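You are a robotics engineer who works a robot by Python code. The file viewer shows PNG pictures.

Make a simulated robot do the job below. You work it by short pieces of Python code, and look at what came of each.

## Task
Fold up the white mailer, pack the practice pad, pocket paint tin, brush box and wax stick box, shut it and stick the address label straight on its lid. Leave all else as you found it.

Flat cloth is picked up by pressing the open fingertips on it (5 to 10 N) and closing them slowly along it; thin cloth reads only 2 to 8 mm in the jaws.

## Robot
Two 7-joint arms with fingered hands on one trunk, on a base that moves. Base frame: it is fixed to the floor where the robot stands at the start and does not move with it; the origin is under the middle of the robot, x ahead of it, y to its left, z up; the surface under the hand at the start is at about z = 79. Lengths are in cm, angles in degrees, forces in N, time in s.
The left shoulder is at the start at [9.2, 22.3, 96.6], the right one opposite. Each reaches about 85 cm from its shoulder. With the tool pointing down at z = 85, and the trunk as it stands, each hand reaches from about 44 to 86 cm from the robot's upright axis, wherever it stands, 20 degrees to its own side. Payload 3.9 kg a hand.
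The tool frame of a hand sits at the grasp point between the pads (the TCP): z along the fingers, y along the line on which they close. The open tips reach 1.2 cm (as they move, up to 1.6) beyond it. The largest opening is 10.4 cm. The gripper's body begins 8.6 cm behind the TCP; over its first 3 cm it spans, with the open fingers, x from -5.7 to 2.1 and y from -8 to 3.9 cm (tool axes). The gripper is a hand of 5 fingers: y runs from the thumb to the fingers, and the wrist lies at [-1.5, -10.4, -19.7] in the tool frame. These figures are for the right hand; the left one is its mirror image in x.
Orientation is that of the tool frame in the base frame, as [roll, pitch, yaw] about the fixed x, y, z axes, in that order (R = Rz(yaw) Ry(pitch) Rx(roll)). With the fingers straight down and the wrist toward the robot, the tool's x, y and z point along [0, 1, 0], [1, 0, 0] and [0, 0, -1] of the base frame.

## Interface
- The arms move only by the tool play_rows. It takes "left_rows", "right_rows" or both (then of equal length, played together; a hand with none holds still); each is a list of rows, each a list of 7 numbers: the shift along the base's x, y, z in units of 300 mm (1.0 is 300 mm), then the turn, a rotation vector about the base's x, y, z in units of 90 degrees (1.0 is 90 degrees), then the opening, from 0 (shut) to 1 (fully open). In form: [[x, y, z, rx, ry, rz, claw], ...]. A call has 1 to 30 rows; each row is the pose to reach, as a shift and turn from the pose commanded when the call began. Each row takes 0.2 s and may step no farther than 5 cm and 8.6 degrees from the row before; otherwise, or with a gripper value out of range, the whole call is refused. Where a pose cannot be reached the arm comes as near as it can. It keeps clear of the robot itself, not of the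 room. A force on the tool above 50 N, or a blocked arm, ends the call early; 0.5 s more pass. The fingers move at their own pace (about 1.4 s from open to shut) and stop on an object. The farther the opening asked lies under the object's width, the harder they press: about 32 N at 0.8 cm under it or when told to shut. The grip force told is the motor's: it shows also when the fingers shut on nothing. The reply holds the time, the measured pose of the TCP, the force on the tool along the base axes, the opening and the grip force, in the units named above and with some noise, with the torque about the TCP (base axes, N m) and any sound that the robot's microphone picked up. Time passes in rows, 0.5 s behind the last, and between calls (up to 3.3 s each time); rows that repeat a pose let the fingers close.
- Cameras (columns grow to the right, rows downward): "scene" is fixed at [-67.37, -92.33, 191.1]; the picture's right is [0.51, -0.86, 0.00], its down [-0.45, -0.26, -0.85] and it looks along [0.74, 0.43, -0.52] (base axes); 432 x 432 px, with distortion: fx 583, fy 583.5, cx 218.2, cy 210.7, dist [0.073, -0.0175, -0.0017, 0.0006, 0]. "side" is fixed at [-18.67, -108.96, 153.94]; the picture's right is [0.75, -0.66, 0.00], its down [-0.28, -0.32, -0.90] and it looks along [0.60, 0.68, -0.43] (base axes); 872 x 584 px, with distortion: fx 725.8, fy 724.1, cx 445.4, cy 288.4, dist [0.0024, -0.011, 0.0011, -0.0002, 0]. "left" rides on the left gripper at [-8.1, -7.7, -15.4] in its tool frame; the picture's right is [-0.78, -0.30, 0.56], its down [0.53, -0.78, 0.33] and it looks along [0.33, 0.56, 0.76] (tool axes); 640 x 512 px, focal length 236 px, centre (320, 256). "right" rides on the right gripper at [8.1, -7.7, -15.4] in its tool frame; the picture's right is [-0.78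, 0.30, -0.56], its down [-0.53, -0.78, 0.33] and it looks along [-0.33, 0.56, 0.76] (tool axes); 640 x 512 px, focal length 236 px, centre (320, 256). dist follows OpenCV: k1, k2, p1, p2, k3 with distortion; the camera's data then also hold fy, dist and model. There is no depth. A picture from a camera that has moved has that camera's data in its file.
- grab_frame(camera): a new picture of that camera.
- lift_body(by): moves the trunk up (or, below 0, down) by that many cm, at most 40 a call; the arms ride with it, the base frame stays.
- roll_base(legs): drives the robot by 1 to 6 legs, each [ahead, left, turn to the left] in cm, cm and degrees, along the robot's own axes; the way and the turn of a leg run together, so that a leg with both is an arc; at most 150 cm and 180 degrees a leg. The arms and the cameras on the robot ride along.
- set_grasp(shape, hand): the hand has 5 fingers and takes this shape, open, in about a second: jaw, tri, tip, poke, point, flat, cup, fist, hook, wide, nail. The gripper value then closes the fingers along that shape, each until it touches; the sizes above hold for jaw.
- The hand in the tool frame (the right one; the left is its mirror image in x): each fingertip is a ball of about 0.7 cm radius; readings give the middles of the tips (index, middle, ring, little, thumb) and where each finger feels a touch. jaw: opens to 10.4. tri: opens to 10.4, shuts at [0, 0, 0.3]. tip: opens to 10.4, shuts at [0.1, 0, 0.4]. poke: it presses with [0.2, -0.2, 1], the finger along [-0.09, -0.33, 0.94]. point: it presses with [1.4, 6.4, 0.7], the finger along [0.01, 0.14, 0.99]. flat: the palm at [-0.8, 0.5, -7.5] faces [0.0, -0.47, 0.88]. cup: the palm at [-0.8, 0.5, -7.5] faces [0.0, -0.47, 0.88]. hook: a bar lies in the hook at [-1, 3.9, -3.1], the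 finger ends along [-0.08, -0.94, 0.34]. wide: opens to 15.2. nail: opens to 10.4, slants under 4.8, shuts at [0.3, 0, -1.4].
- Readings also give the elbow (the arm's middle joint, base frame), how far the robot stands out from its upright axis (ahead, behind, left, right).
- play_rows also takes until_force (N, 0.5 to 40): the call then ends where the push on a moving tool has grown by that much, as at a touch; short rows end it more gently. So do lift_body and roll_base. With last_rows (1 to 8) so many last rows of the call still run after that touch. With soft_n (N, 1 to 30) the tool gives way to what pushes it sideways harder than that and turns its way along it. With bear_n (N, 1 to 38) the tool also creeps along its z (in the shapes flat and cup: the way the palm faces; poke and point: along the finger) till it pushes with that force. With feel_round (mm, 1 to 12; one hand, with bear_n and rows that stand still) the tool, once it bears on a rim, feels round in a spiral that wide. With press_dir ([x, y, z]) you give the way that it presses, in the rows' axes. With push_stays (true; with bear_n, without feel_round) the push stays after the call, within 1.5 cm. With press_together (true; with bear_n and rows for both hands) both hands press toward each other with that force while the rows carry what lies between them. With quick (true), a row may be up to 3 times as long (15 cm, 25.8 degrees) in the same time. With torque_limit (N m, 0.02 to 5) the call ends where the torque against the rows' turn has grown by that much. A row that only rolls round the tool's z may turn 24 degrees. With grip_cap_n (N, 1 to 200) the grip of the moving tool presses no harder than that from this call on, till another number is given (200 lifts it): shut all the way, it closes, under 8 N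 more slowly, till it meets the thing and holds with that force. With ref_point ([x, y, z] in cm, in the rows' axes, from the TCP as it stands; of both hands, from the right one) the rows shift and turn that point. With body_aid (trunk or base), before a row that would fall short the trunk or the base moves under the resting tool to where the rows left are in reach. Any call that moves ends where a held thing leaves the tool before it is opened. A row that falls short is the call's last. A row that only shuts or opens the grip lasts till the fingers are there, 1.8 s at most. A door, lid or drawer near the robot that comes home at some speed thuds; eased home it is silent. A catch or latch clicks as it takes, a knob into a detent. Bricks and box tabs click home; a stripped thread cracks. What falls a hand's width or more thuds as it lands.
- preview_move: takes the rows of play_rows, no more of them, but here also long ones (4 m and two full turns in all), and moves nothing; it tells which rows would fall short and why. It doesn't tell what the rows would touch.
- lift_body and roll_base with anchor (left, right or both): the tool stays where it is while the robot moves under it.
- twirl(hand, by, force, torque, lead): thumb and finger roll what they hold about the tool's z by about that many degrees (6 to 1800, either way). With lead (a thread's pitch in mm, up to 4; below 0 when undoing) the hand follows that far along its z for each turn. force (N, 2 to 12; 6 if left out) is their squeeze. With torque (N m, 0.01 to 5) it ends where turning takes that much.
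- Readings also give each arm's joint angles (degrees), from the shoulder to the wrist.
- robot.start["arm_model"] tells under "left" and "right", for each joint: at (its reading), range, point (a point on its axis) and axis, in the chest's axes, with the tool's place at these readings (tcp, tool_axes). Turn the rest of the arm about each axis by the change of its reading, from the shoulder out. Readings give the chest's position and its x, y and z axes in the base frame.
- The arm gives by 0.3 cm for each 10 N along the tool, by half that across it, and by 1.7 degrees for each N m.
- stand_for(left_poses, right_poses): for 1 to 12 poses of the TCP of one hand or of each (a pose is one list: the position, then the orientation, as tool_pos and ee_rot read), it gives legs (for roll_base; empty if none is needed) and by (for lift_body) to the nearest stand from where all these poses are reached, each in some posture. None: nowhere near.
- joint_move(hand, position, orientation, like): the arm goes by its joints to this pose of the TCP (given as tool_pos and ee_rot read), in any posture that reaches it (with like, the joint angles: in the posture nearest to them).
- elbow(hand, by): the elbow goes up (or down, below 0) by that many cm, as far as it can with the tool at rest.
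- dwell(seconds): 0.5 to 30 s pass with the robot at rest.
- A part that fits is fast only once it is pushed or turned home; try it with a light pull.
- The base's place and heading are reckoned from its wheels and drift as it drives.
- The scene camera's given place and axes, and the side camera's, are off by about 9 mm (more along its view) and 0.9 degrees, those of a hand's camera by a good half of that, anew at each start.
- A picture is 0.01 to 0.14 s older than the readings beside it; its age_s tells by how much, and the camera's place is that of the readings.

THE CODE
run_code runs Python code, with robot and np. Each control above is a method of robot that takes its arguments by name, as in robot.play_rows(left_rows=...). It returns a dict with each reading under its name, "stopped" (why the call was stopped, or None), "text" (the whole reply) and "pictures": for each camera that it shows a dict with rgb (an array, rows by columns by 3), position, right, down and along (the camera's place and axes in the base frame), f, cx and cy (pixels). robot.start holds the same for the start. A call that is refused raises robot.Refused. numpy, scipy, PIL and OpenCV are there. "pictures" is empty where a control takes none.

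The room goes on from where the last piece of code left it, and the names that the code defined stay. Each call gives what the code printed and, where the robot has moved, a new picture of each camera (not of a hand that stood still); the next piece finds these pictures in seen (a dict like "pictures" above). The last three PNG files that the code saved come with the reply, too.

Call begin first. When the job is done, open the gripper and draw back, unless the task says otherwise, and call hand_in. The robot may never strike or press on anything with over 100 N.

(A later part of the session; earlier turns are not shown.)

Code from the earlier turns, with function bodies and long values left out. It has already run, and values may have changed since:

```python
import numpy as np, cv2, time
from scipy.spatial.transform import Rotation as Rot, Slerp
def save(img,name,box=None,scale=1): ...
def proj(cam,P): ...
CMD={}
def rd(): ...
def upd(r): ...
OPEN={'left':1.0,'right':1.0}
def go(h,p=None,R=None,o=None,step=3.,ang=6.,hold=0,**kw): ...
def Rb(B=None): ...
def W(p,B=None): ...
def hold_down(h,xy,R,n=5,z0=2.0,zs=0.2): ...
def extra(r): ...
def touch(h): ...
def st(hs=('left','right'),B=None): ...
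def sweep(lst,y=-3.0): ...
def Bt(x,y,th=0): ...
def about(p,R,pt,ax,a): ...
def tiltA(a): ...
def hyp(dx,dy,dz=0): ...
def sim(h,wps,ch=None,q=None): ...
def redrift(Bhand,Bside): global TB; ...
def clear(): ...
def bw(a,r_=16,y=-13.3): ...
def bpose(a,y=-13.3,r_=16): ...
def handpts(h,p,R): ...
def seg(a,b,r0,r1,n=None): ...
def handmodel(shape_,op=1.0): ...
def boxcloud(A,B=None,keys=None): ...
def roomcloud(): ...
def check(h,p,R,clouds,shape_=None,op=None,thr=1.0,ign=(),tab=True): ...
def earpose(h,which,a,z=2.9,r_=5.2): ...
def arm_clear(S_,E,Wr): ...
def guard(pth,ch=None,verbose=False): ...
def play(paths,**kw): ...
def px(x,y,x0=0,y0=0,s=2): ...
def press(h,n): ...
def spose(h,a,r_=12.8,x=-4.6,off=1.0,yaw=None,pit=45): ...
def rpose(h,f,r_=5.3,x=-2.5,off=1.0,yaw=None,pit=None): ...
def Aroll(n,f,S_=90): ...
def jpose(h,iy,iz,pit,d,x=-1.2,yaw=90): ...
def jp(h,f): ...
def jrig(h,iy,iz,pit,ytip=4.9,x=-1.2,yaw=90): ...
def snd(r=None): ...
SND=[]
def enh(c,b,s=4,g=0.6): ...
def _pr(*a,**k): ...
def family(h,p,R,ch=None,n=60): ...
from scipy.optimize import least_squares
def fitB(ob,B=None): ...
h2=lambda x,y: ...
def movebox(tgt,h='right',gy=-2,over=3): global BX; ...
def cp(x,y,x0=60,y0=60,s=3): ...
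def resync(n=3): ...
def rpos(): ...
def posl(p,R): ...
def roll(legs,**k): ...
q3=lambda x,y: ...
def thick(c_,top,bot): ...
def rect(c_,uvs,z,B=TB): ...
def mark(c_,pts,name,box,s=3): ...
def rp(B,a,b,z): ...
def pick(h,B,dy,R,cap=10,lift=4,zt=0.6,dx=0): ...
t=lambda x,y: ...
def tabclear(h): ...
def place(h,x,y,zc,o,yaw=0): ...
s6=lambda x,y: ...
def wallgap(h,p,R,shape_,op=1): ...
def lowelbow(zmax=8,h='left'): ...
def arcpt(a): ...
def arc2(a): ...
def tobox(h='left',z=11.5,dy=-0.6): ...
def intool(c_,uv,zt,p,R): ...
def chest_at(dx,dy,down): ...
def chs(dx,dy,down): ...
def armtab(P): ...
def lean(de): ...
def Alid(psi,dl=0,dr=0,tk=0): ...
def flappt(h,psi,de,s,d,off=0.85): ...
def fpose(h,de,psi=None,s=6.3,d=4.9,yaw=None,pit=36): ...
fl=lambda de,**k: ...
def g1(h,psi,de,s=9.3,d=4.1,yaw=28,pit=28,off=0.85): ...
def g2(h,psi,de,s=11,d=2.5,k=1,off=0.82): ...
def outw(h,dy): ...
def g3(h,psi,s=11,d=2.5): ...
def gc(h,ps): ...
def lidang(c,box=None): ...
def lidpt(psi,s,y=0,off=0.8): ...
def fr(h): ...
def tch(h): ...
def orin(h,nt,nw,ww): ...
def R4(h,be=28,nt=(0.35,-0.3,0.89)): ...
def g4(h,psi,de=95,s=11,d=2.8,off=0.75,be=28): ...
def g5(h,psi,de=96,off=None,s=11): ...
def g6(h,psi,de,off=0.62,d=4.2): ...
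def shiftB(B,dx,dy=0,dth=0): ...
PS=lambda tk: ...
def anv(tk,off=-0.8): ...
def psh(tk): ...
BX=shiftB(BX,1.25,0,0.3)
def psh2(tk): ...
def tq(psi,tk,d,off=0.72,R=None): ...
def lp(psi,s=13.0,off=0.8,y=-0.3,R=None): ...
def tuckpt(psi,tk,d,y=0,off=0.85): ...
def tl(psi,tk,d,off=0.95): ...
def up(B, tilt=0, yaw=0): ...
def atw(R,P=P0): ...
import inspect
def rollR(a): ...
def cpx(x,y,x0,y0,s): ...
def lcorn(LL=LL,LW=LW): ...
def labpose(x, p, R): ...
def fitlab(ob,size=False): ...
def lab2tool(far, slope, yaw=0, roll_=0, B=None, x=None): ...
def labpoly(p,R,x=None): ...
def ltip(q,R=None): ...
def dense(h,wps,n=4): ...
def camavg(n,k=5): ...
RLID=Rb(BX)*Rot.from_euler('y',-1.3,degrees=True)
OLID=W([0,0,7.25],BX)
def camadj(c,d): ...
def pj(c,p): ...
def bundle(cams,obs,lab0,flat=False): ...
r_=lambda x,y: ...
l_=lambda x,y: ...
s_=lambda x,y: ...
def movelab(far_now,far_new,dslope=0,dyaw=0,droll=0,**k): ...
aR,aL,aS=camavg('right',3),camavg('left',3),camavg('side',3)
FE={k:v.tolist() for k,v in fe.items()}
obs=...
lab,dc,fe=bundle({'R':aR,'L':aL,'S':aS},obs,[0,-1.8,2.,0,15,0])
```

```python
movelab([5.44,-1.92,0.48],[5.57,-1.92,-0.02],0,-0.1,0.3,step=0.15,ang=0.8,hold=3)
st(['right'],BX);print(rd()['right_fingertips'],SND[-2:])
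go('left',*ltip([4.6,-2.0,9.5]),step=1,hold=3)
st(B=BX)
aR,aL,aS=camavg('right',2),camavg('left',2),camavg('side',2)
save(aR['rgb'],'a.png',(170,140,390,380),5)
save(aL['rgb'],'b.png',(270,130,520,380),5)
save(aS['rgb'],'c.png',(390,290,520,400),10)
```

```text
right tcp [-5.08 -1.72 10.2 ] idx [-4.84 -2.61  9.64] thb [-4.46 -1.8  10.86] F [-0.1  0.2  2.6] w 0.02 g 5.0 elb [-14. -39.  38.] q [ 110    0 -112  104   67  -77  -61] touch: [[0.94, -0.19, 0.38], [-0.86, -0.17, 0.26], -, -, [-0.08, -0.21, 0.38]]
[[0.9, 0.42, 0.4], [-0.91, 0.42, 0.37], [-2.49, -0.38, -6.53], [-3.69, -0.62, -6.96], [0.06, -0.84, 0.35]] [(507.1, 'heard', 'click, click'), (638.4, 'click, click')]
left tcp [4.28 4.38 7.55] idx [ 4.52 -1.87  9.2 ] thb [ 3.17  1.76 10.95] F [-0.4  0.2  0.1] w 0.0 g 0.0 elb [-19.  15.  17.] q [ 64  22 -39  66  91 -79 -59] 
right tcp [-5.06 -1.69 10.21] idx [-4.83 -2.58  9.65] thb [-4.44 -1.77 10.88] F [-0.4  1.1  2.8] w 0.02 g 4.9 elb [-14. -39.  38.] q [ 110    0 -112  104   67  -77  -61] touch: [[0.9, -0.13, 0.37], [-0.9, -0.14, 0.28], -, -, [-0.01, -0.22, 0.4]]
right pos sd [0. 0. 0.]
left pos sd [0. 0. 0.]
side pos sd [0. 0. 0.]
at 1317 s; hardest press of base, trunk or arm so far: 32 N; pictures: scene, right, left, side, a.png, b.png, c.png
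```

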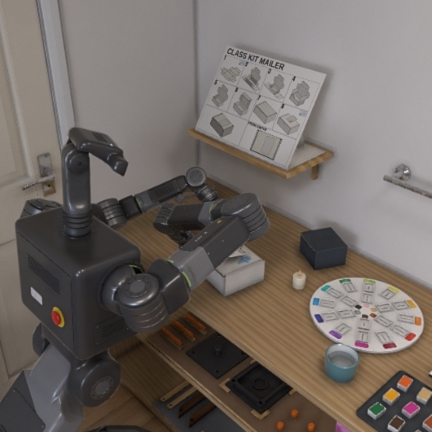

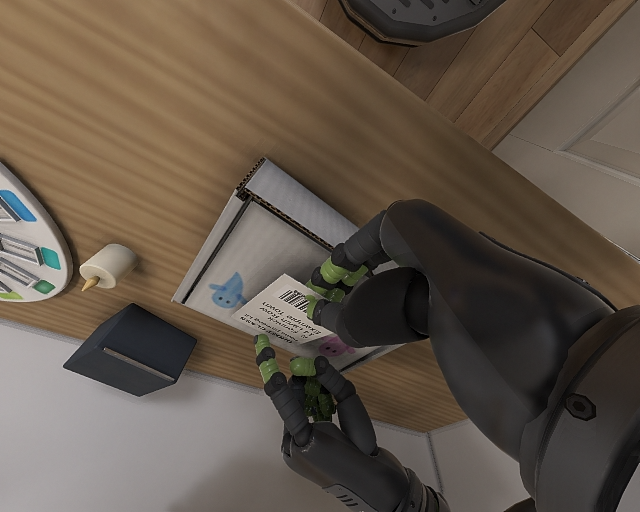

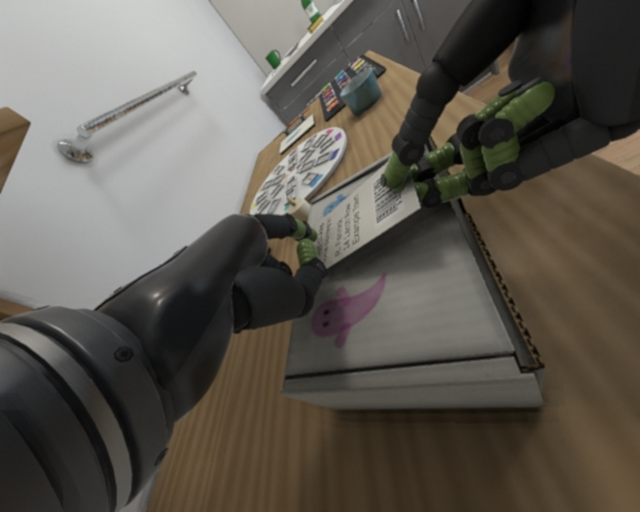

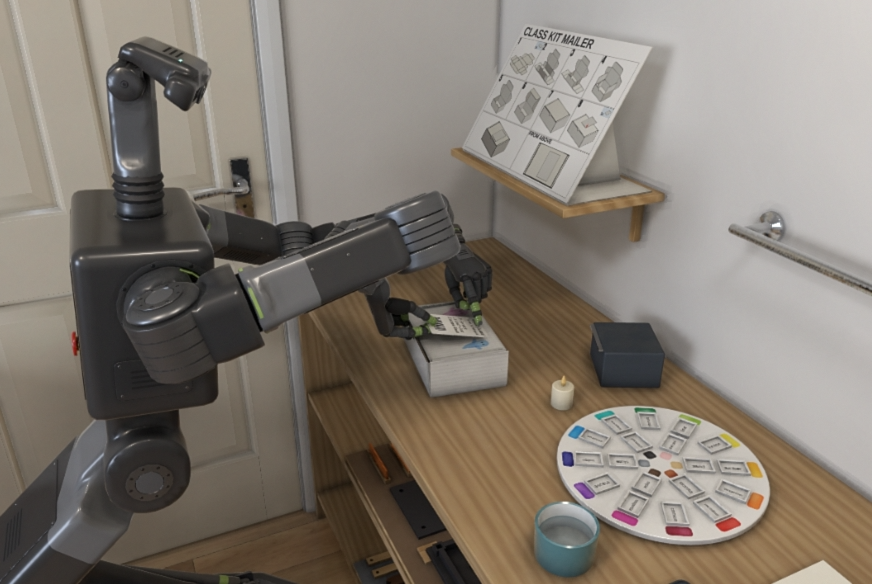

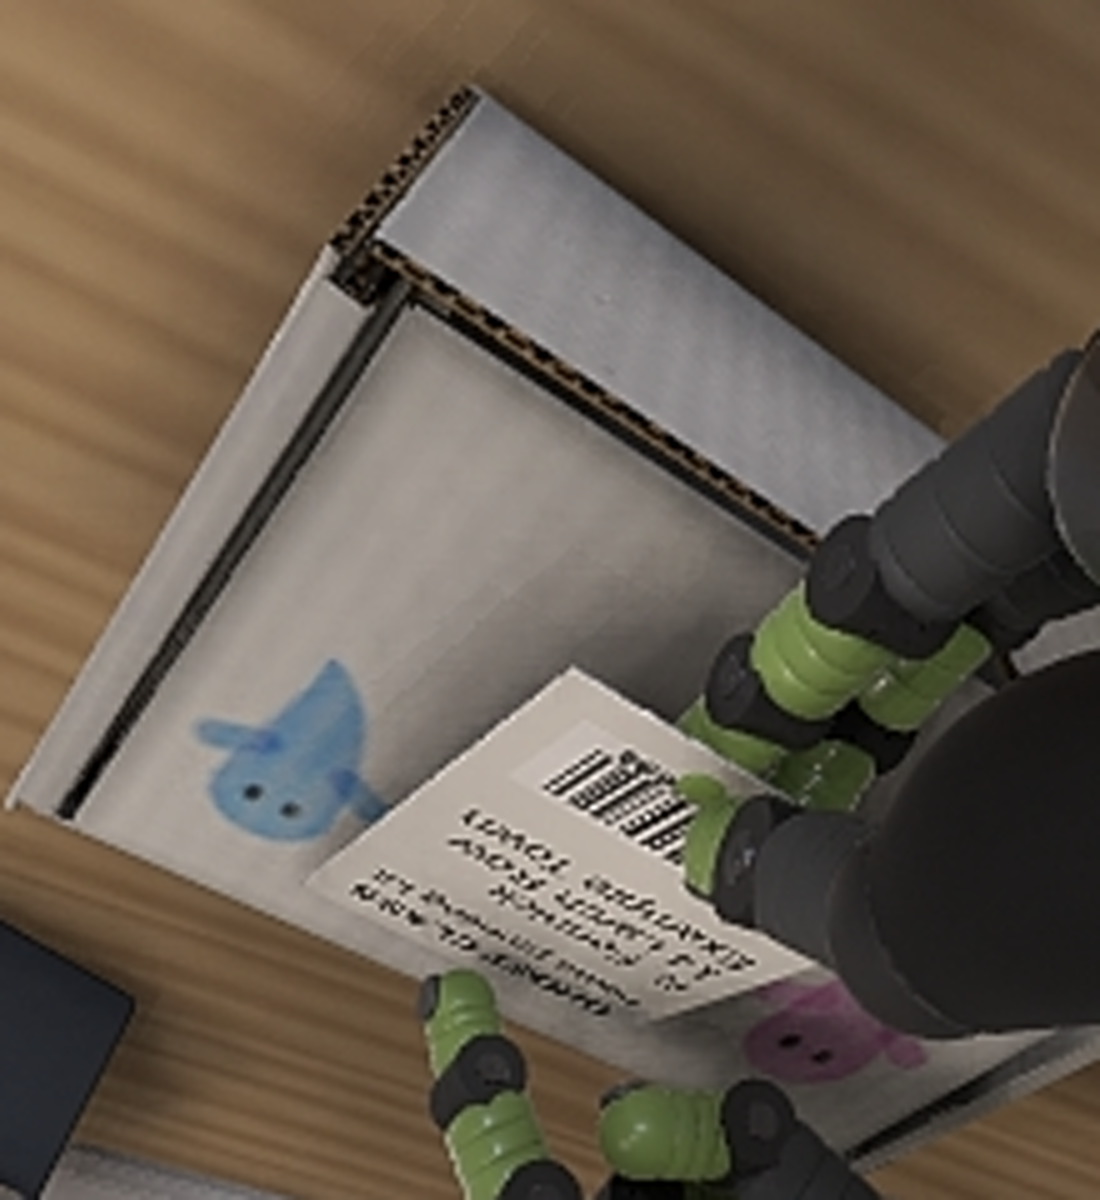

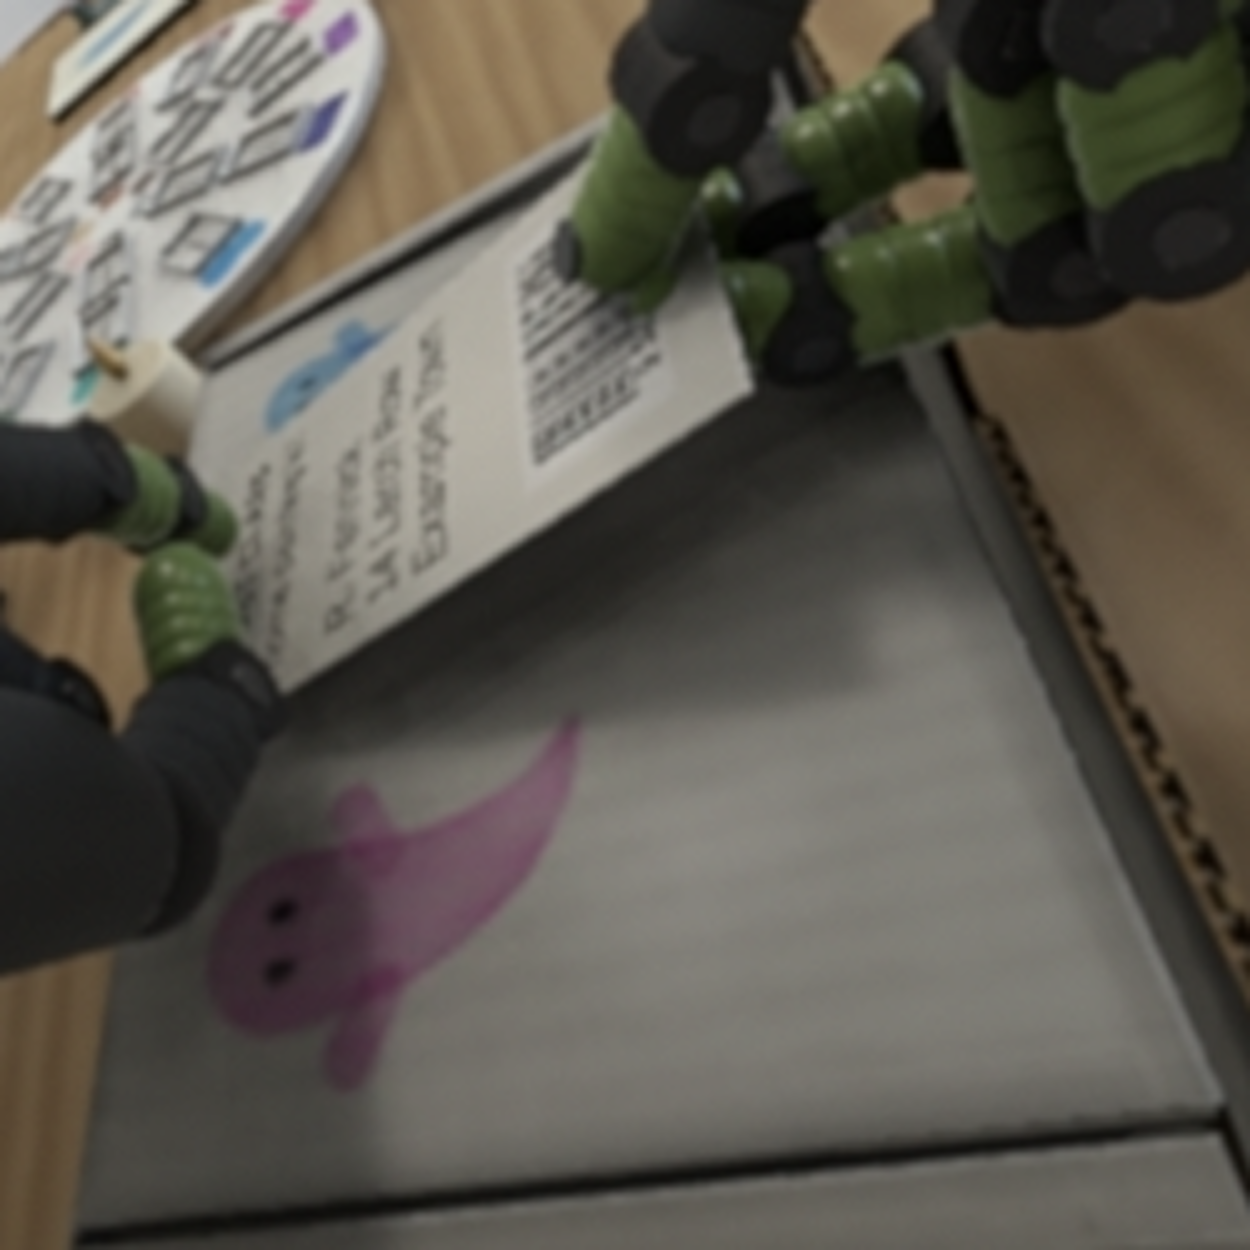

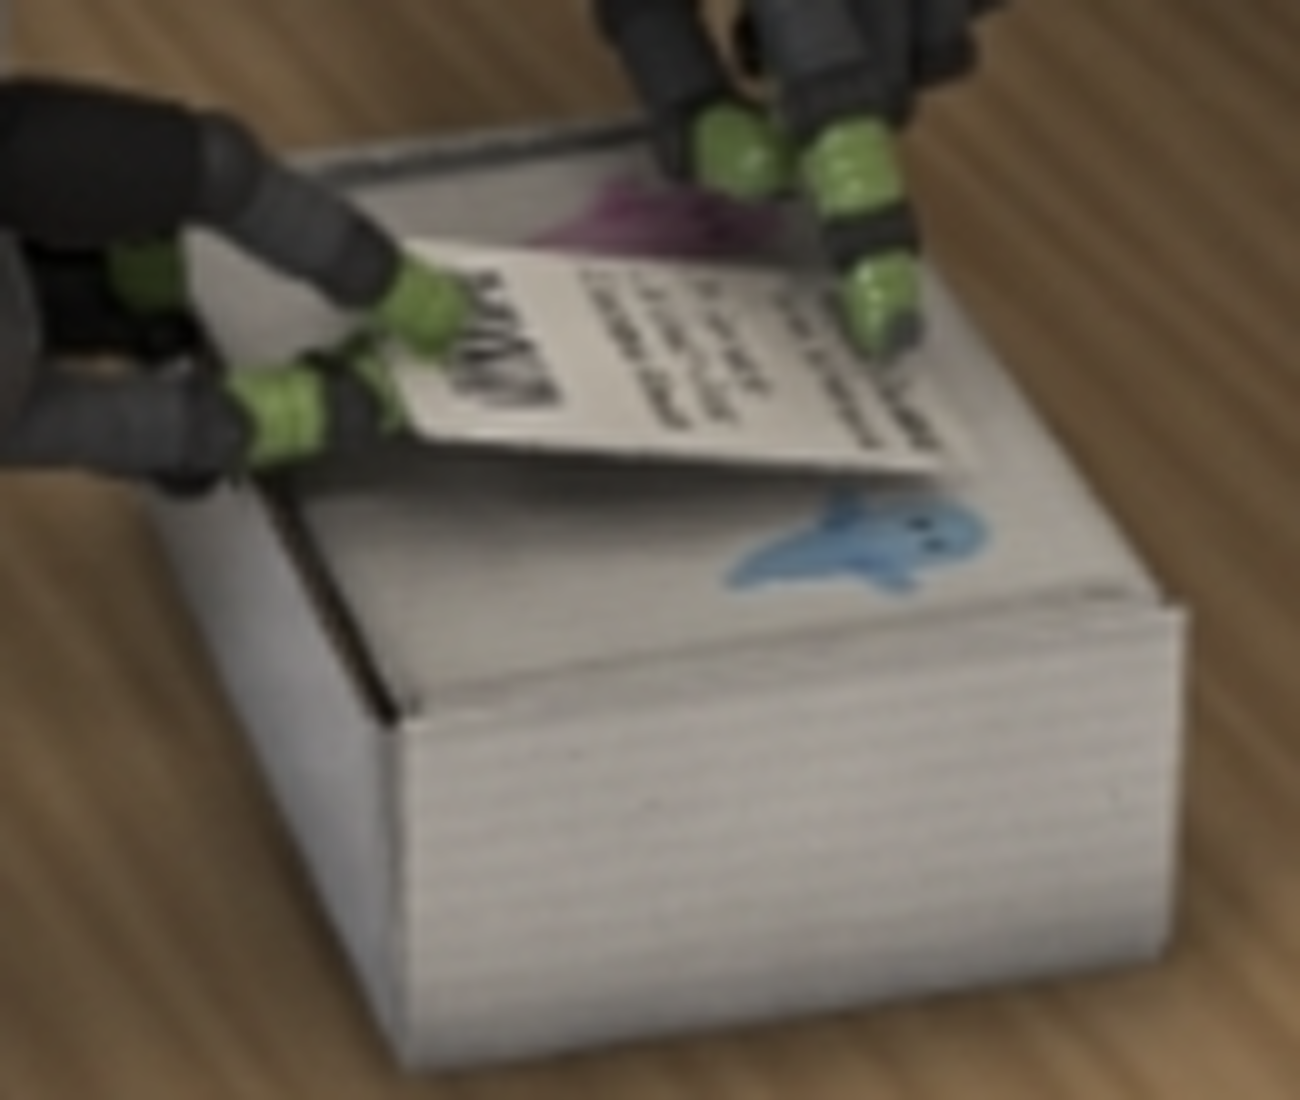

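```python
movelab([5.57,-1.92,0],[5.57,-1.92,-0.05],4.5,0,0,step=0.2,ang=0.8,hold=4)
st(B=BX);print(rd()['right_fingertips'])
aR,aL,aS=camavg('right',2),camavg('left',2),camavg('side',2)
def enh(img,name,box,s,lo=90,hi=220):
    im=np.clip((img.astype(float)-lo)/(hi-lo)*255,0,255).astype(np.uint8);save(im,name,box,s)
enh(aR['rgb'],'a.png',(170,140,390,380),5,70,200)
save(aL['rgb'],'b.png',(270,130,520,380),5)
enh(aS['rgb'],'c.png',(390,290,520,400),10,70,210)
```

```text
left tcp [4.29 4.4  7.56] idx [ 4.52 -1.86  9.2 ] thb [ 3.18  1.77 10.95] F [ 0.2 -0.1 -0.1] w 0.0 g 0.1 elb [-19.  15.  17.] q [ 64  23 -39  66  91 -79 -59] 
right tcp [-4.64 -1.68 10.65] idx [-4.45 -2.57 10.08] thb [-4.04 -1.68 11.2 ] F [ 0.2  0.1 -0.2] w 0.02 g 4.9 elb [-15. -40.  39.] q [ 110    2 -110  102   72  -77  -66] touch: [[0.84, -0.14, 0.37], [-0.89, -0.09, 0.35], -, -, [-0.02, -0.22, 0.4]]
[[0.9, 0.42, 0.4], [-0.91, 0.42, 0.37], [-2.49, -0.38, -6.53], [-3.69, -0.62, -6.96], [-0.02, -0.75, 0.32]]
right pos sd [0. 0. 0.]
left pos sd [0. 0. 0.]
side pos sd [0. 0. 0.]
at 1319 s; hardest press of base, trunk or arm so far: 32 N; pictures: scene, right, side, a.png, b.png, c.png
```

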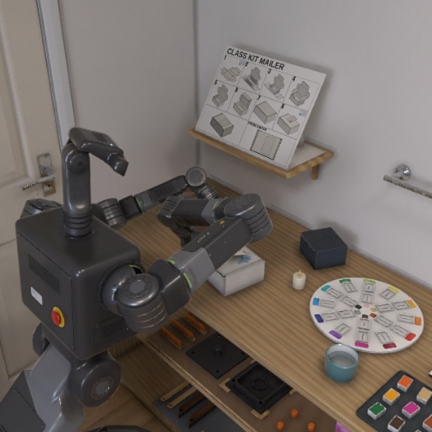

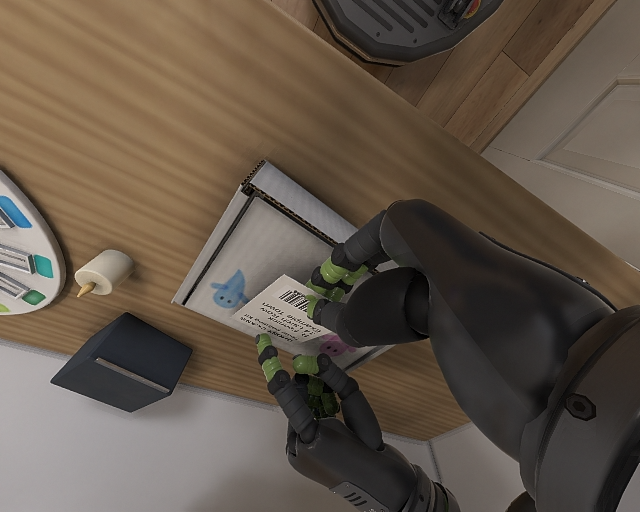

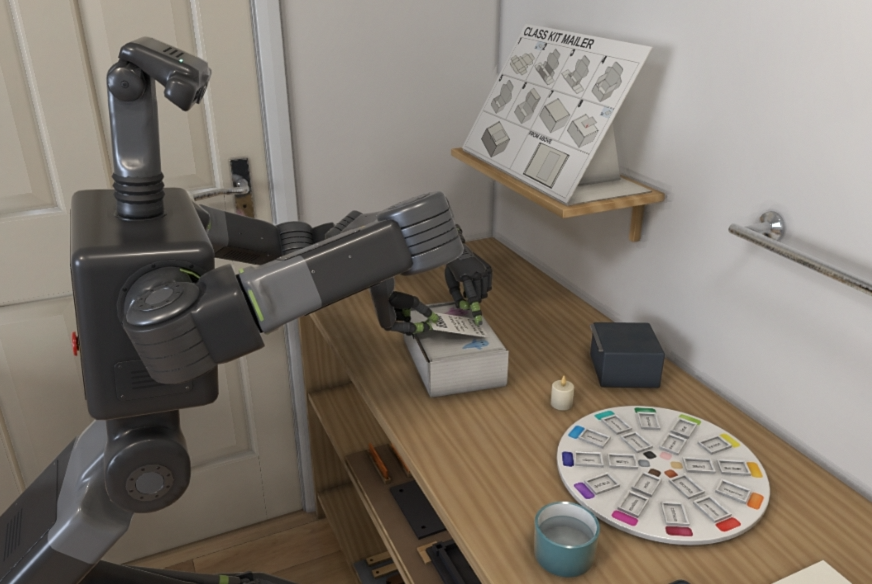

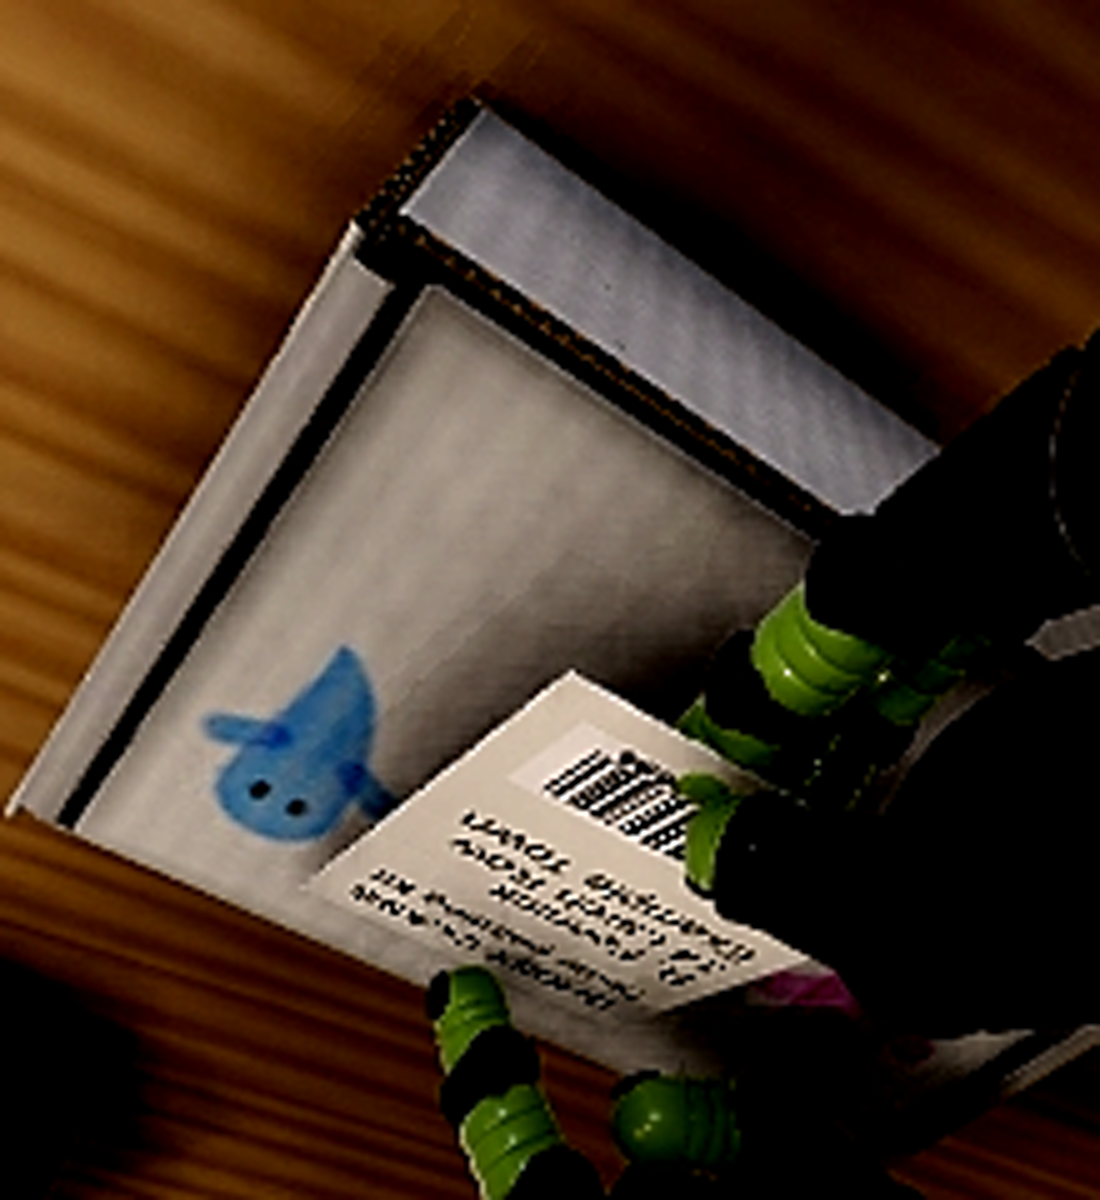

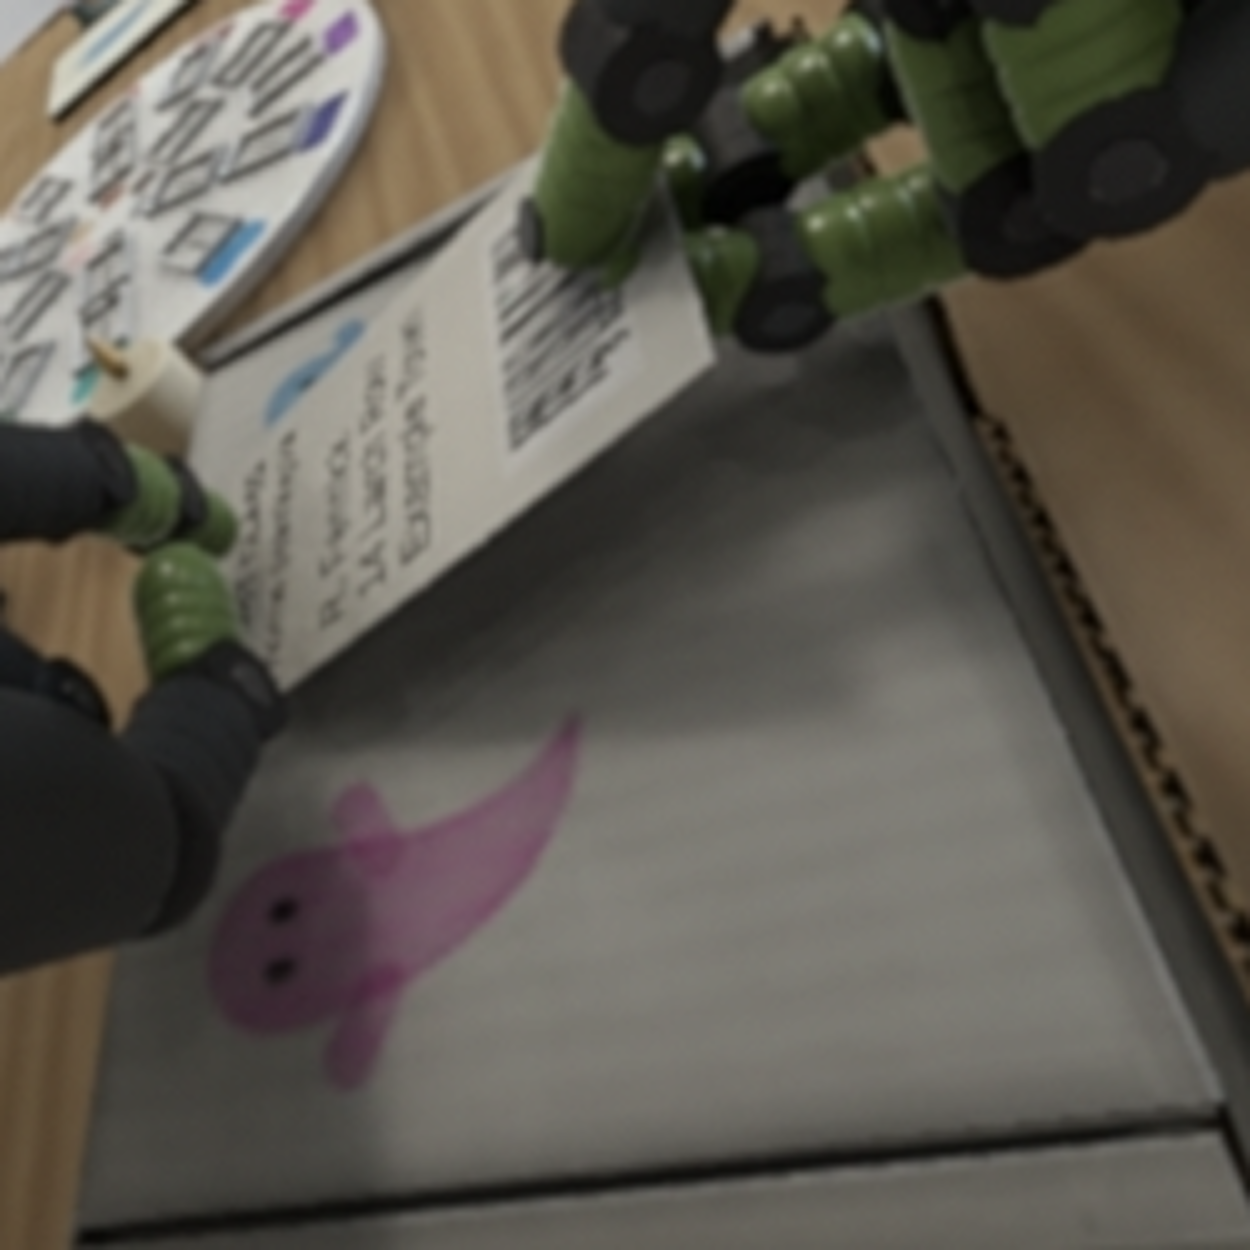

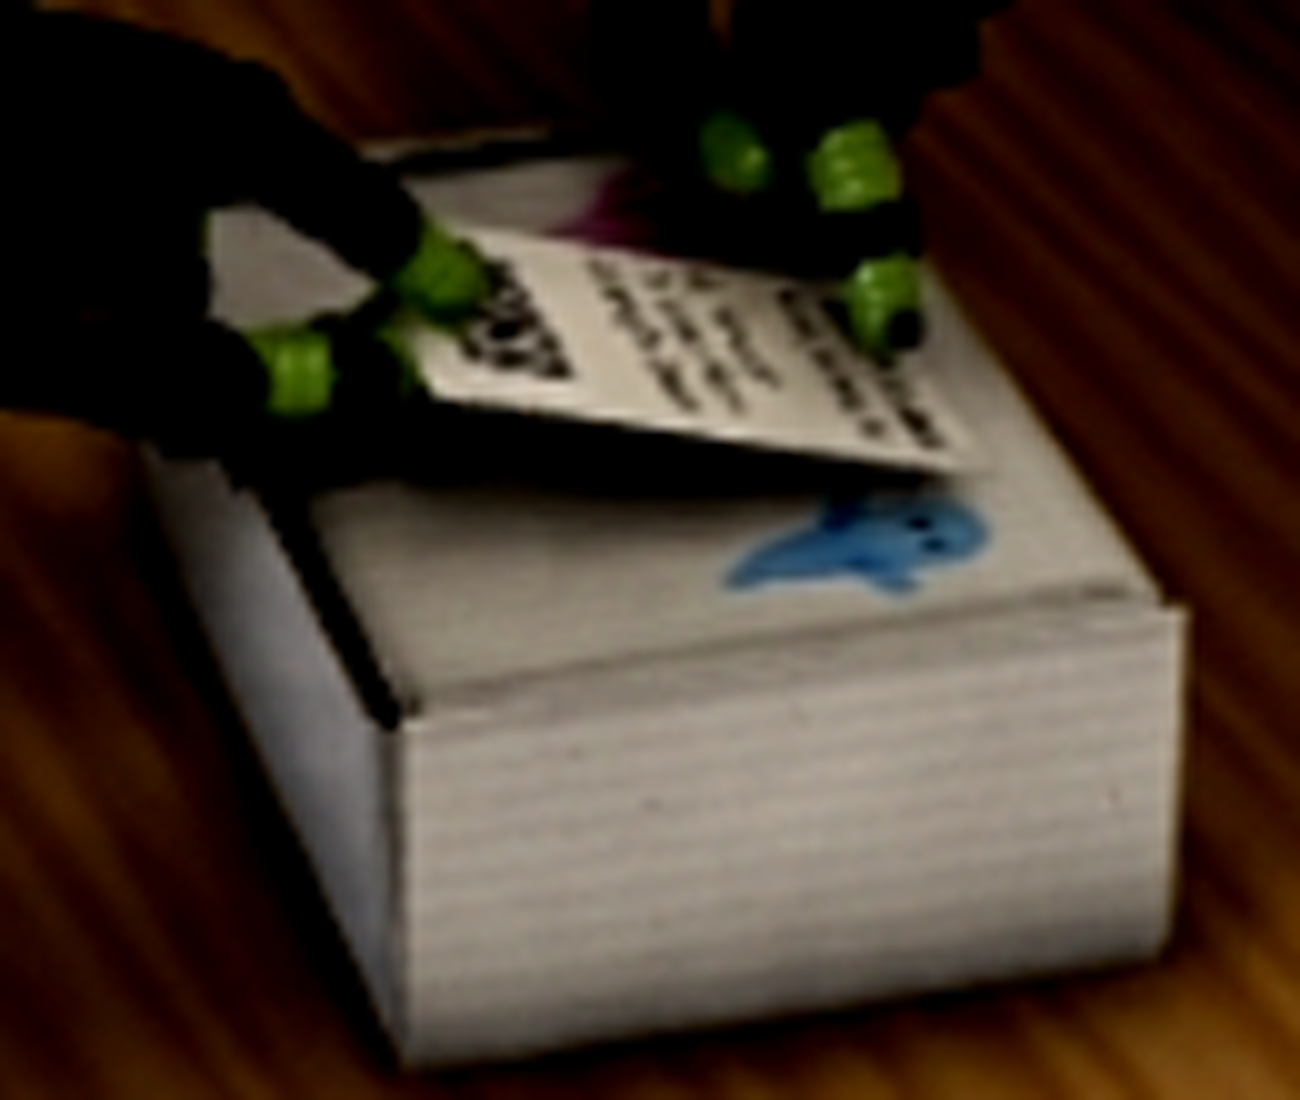

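```python
l2=lambda x,y:cpx(x,y,270,130,5)
obs=[('R','FR',r_(433,285),1),('R','BR',r_(75,830),1),('R',('FR','FL'),r_(815,542),1),('R','bR',r_(260,790),1),('R','bL',r_(296,807),1),('R','bT',r_(344,645),1),('R',('BR','BL'),r_(425,985),1),
('R','nr',r_(572,669),1),('R','fr',r_(305,884),1),('R',('fl','nl'),r_(660,1012),1),('R',('fl','nl'),r_(808,960),1),('R',('fl','fr'),r_(420,942),.5),
('L','FL',l2(1222,1108),1),('L',('BL','FL'),l2(80,1228),1),('L','BR',l2(207,372),.7),('L','pR',l2(284,910),1),('L','pL',l2(280,970),1),('L','pT',l2(577,712),1),
('L','nl',l2(716,361),1),('L',('nl','fl'),l2(288,692),1),('L',('nl','nr'),l2(672,210),.7),('L',('nr','fr'),l2(535,160),.7),('L',('nr','fr'),l2(275,428),.7),
('S','bL',s_(920,523),1),('S','bR',s_(933,545),1),('S','bT',s_(723,584),.7),('S','BL',s_(818,118),.5),('S',('BL','BR'),s_(1100,515),1),('S',('FR','FL'),s_(370,650),.5),('S','nr',s_(438,397),1),('S','fr',s_(985,475),1),('S',('fl','nl'),s_(480,225),1),('S',('fl','nl'),s_(800,280),1)]
lab,dc,fe_=bundle({'R':aR,'L':aL,'S':aS},obs,[0,-1.8,2.,0,19,0])
```

```text
label centre [ 0.22 -1.82  1.89] roll,slope,yaw [ 0.3 18.8  0.5] sd [0.06 0.07 0.07 0.47 0.4  0.3 ]
a b ll lw [ 6.99  9.81 11.29  7.59]
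{'bR': [3.77, -7.44], 'bL': [3.77, -6.7], 'bT': [-0.35, -7.79], 'pR': [3.61, 5.49], 'pL': [3.62, 6.47], 'pT': [-1.51, 3.53]}
R [ 0.08 -0.19 -0.01 -0.08  0.09 -0.13]
L [-0.23 -0.37  0.24  0.3  -0.37 -0.07]
S [-0.37 -0.2   0.17 -0.01  0.1  -0.25]
res [ 0.  -0.2 -0.1 -0.  -0.3 -0.1 -0.  -0.   0.   0.   0.   0.1  0.  -0.   0.1  0.2 -0.   0.  -0.5  0.1  0.1  0.2 -0.1  0.6 -0.  -0.  -0.  -0.   0.  -0.  -0.
 -0.  -0.2 -0.1  0.   0.1 -0.1  0.  -0.1 -0.2 -0.   0.2  0.1 -0.4 -0.3 -0.1 -0.3 -0.3  0.8  0.2  0.4 -0.1]
{'nr': [-5.1, -5.66, 3.69], 'fr': [5.59, -5.57, 0.06], 'fl': [5.54, 2.02, 0.09], 'nl': [-5.15, 1.93, 3.72]}
at 1319 s; hardest press of base, trunk or arm so far: 32 N; pictures: none, as the robot has not moved
```

```python
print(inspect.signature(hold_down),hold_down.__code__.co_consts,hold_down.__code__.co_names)
go('left',*ltip([4.9,-1.7,9.1]),step=0.5,hold=1)
r=go('left',*ltip([4.9,-1.7,7.9]),step=0.15,until_force=1.5)
st(B=BX)
```

```text
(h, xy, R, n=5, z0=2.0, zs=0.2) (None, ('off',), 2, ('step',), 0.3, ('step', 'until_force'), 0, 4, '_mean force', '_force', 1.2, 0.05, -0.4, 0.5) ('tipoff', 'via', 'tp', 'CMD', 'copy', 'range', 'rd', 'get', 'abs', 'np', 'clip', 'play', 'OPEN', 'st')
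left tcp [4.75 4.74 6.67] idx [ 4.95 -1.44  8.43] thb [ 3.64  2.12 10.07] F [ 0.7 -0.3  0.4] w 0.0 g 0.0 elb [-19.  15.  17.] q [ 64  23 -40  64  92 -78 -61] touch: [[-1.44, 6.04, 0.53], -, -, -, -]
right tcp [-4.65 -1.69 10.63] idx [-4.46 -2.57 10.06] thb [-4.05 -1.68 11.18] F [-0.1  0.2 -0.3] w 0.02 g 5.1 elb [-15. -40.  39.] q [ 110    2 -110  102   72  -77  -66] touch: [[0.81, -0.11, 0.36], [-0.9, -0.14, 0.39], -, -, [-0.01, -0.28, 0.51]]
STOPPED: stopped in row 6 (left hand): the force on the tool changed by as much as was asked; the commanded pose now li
at 1322 s; hardest press of base, trunk or arm so far: 32 N; pictures: scene, left, side
```

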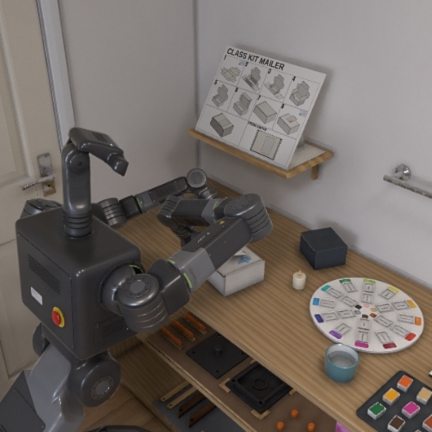

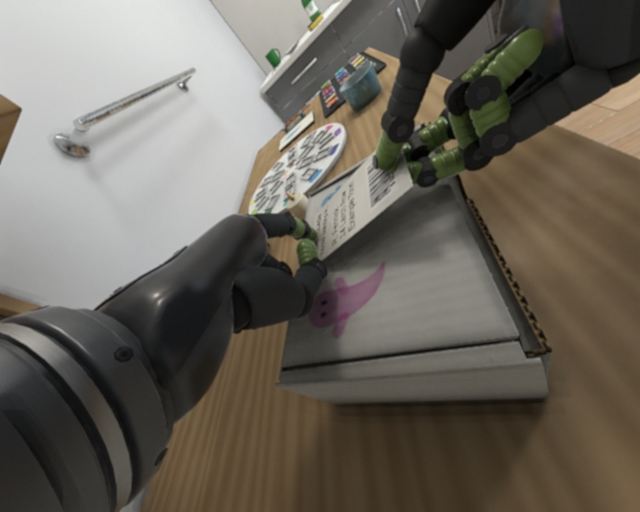

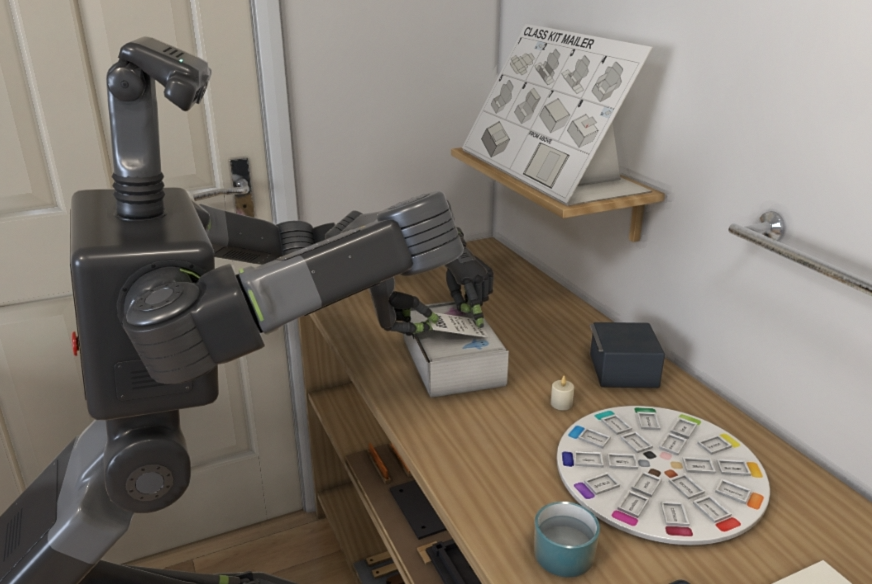

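```python
try:
    r=robot.play_rows(left_rows=[[0,0,0,0,0,0,OPEN['left']]]*8,bear_n=3,press_dir=[0,0,-1],push_stays=True);upd(r)
    print(r['text'][:700])
except robot.Refused as e: print('refused',e)
st(B=BX)
aR,aS=camavg('right',2),camavg('side',2)
enh(aR['rgb'],'a.png',(170,140,390,380),5,50,200)
enh(aS['rgb'],'c.png',(390,290,520,400),10,50,210)
```

```text
t: 1323.3
left_tool_pos: [69.67, -17.72, 85.78]
left_ee_rot: [164.6, 0.1, -11.6]
left_force: [0.7, -0.1, 3.0]
left_mean force: [0.39, -0.14, 2.48]
left_still pressing with: 3
left_torque: [-0.17, 0.09, 0.04]
left_width: 0.0
left_gripper_force: 0.0
left_shape: point
left_fingertips: [[-1.39, 6.25, -0.05], [0.98, -0.65, -5.71], [2.56, -0.88, -6.29], [3.66, -1.03, -6.58], [-1.75, 3.07, -2.68]]
left_touch: [[-1.45, 6.04, 0.43], -, -, -, -]
left_joint angles: [64.0, 22.7, -40.4, 63.7, 92.4, -77.9, -61.0]
left_elbow: [50.2, 14.74, 95.91]
right_tool_pos: [58.43, -19.42, 89.63]
right_ee_rot: [-114.4, 1.7, -116.6]
right_force: [-0.8, 0.7, -0.4]
right_mean force: [-0.24, 0.15, -0.22]
right_torque: [-0
left tcp [4.6  4.91 6.78] idx [ 4.84 -1.26  8.49] thb [ 3.51  2.28 10.18] F [0.4 0.1 2.5] w 0.0 g 0.0 elb [-19.  15.  17.] q [ 64  23 -40  64  92 -78 -61] touch: [[-1.45, 6.04, 0.43], -, -, -, -]
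right tcp [-4.66 -1.68 10.63] idx [-4.47 -2.57 10.06] thb [-4.06 -1.68 11.18] F [-0.3  0.  -0.2] w 0.02 g 4.9 elb [-15. -40.  39.] q [ 110    2 -110  102   72  -77  -66] touch: [[0.8, -0.03, 0.33], [-0.9, -0.07, 0.39], -, -, [0.03, -0.03, 0.49]]
right pos sd [0. 0. 0.]
side pos sd [0. 0. 0.]
at 1323 s; hardest press of base, trunk or arm so far: 32 N; pictures: scene, side, a.png, c.png
```

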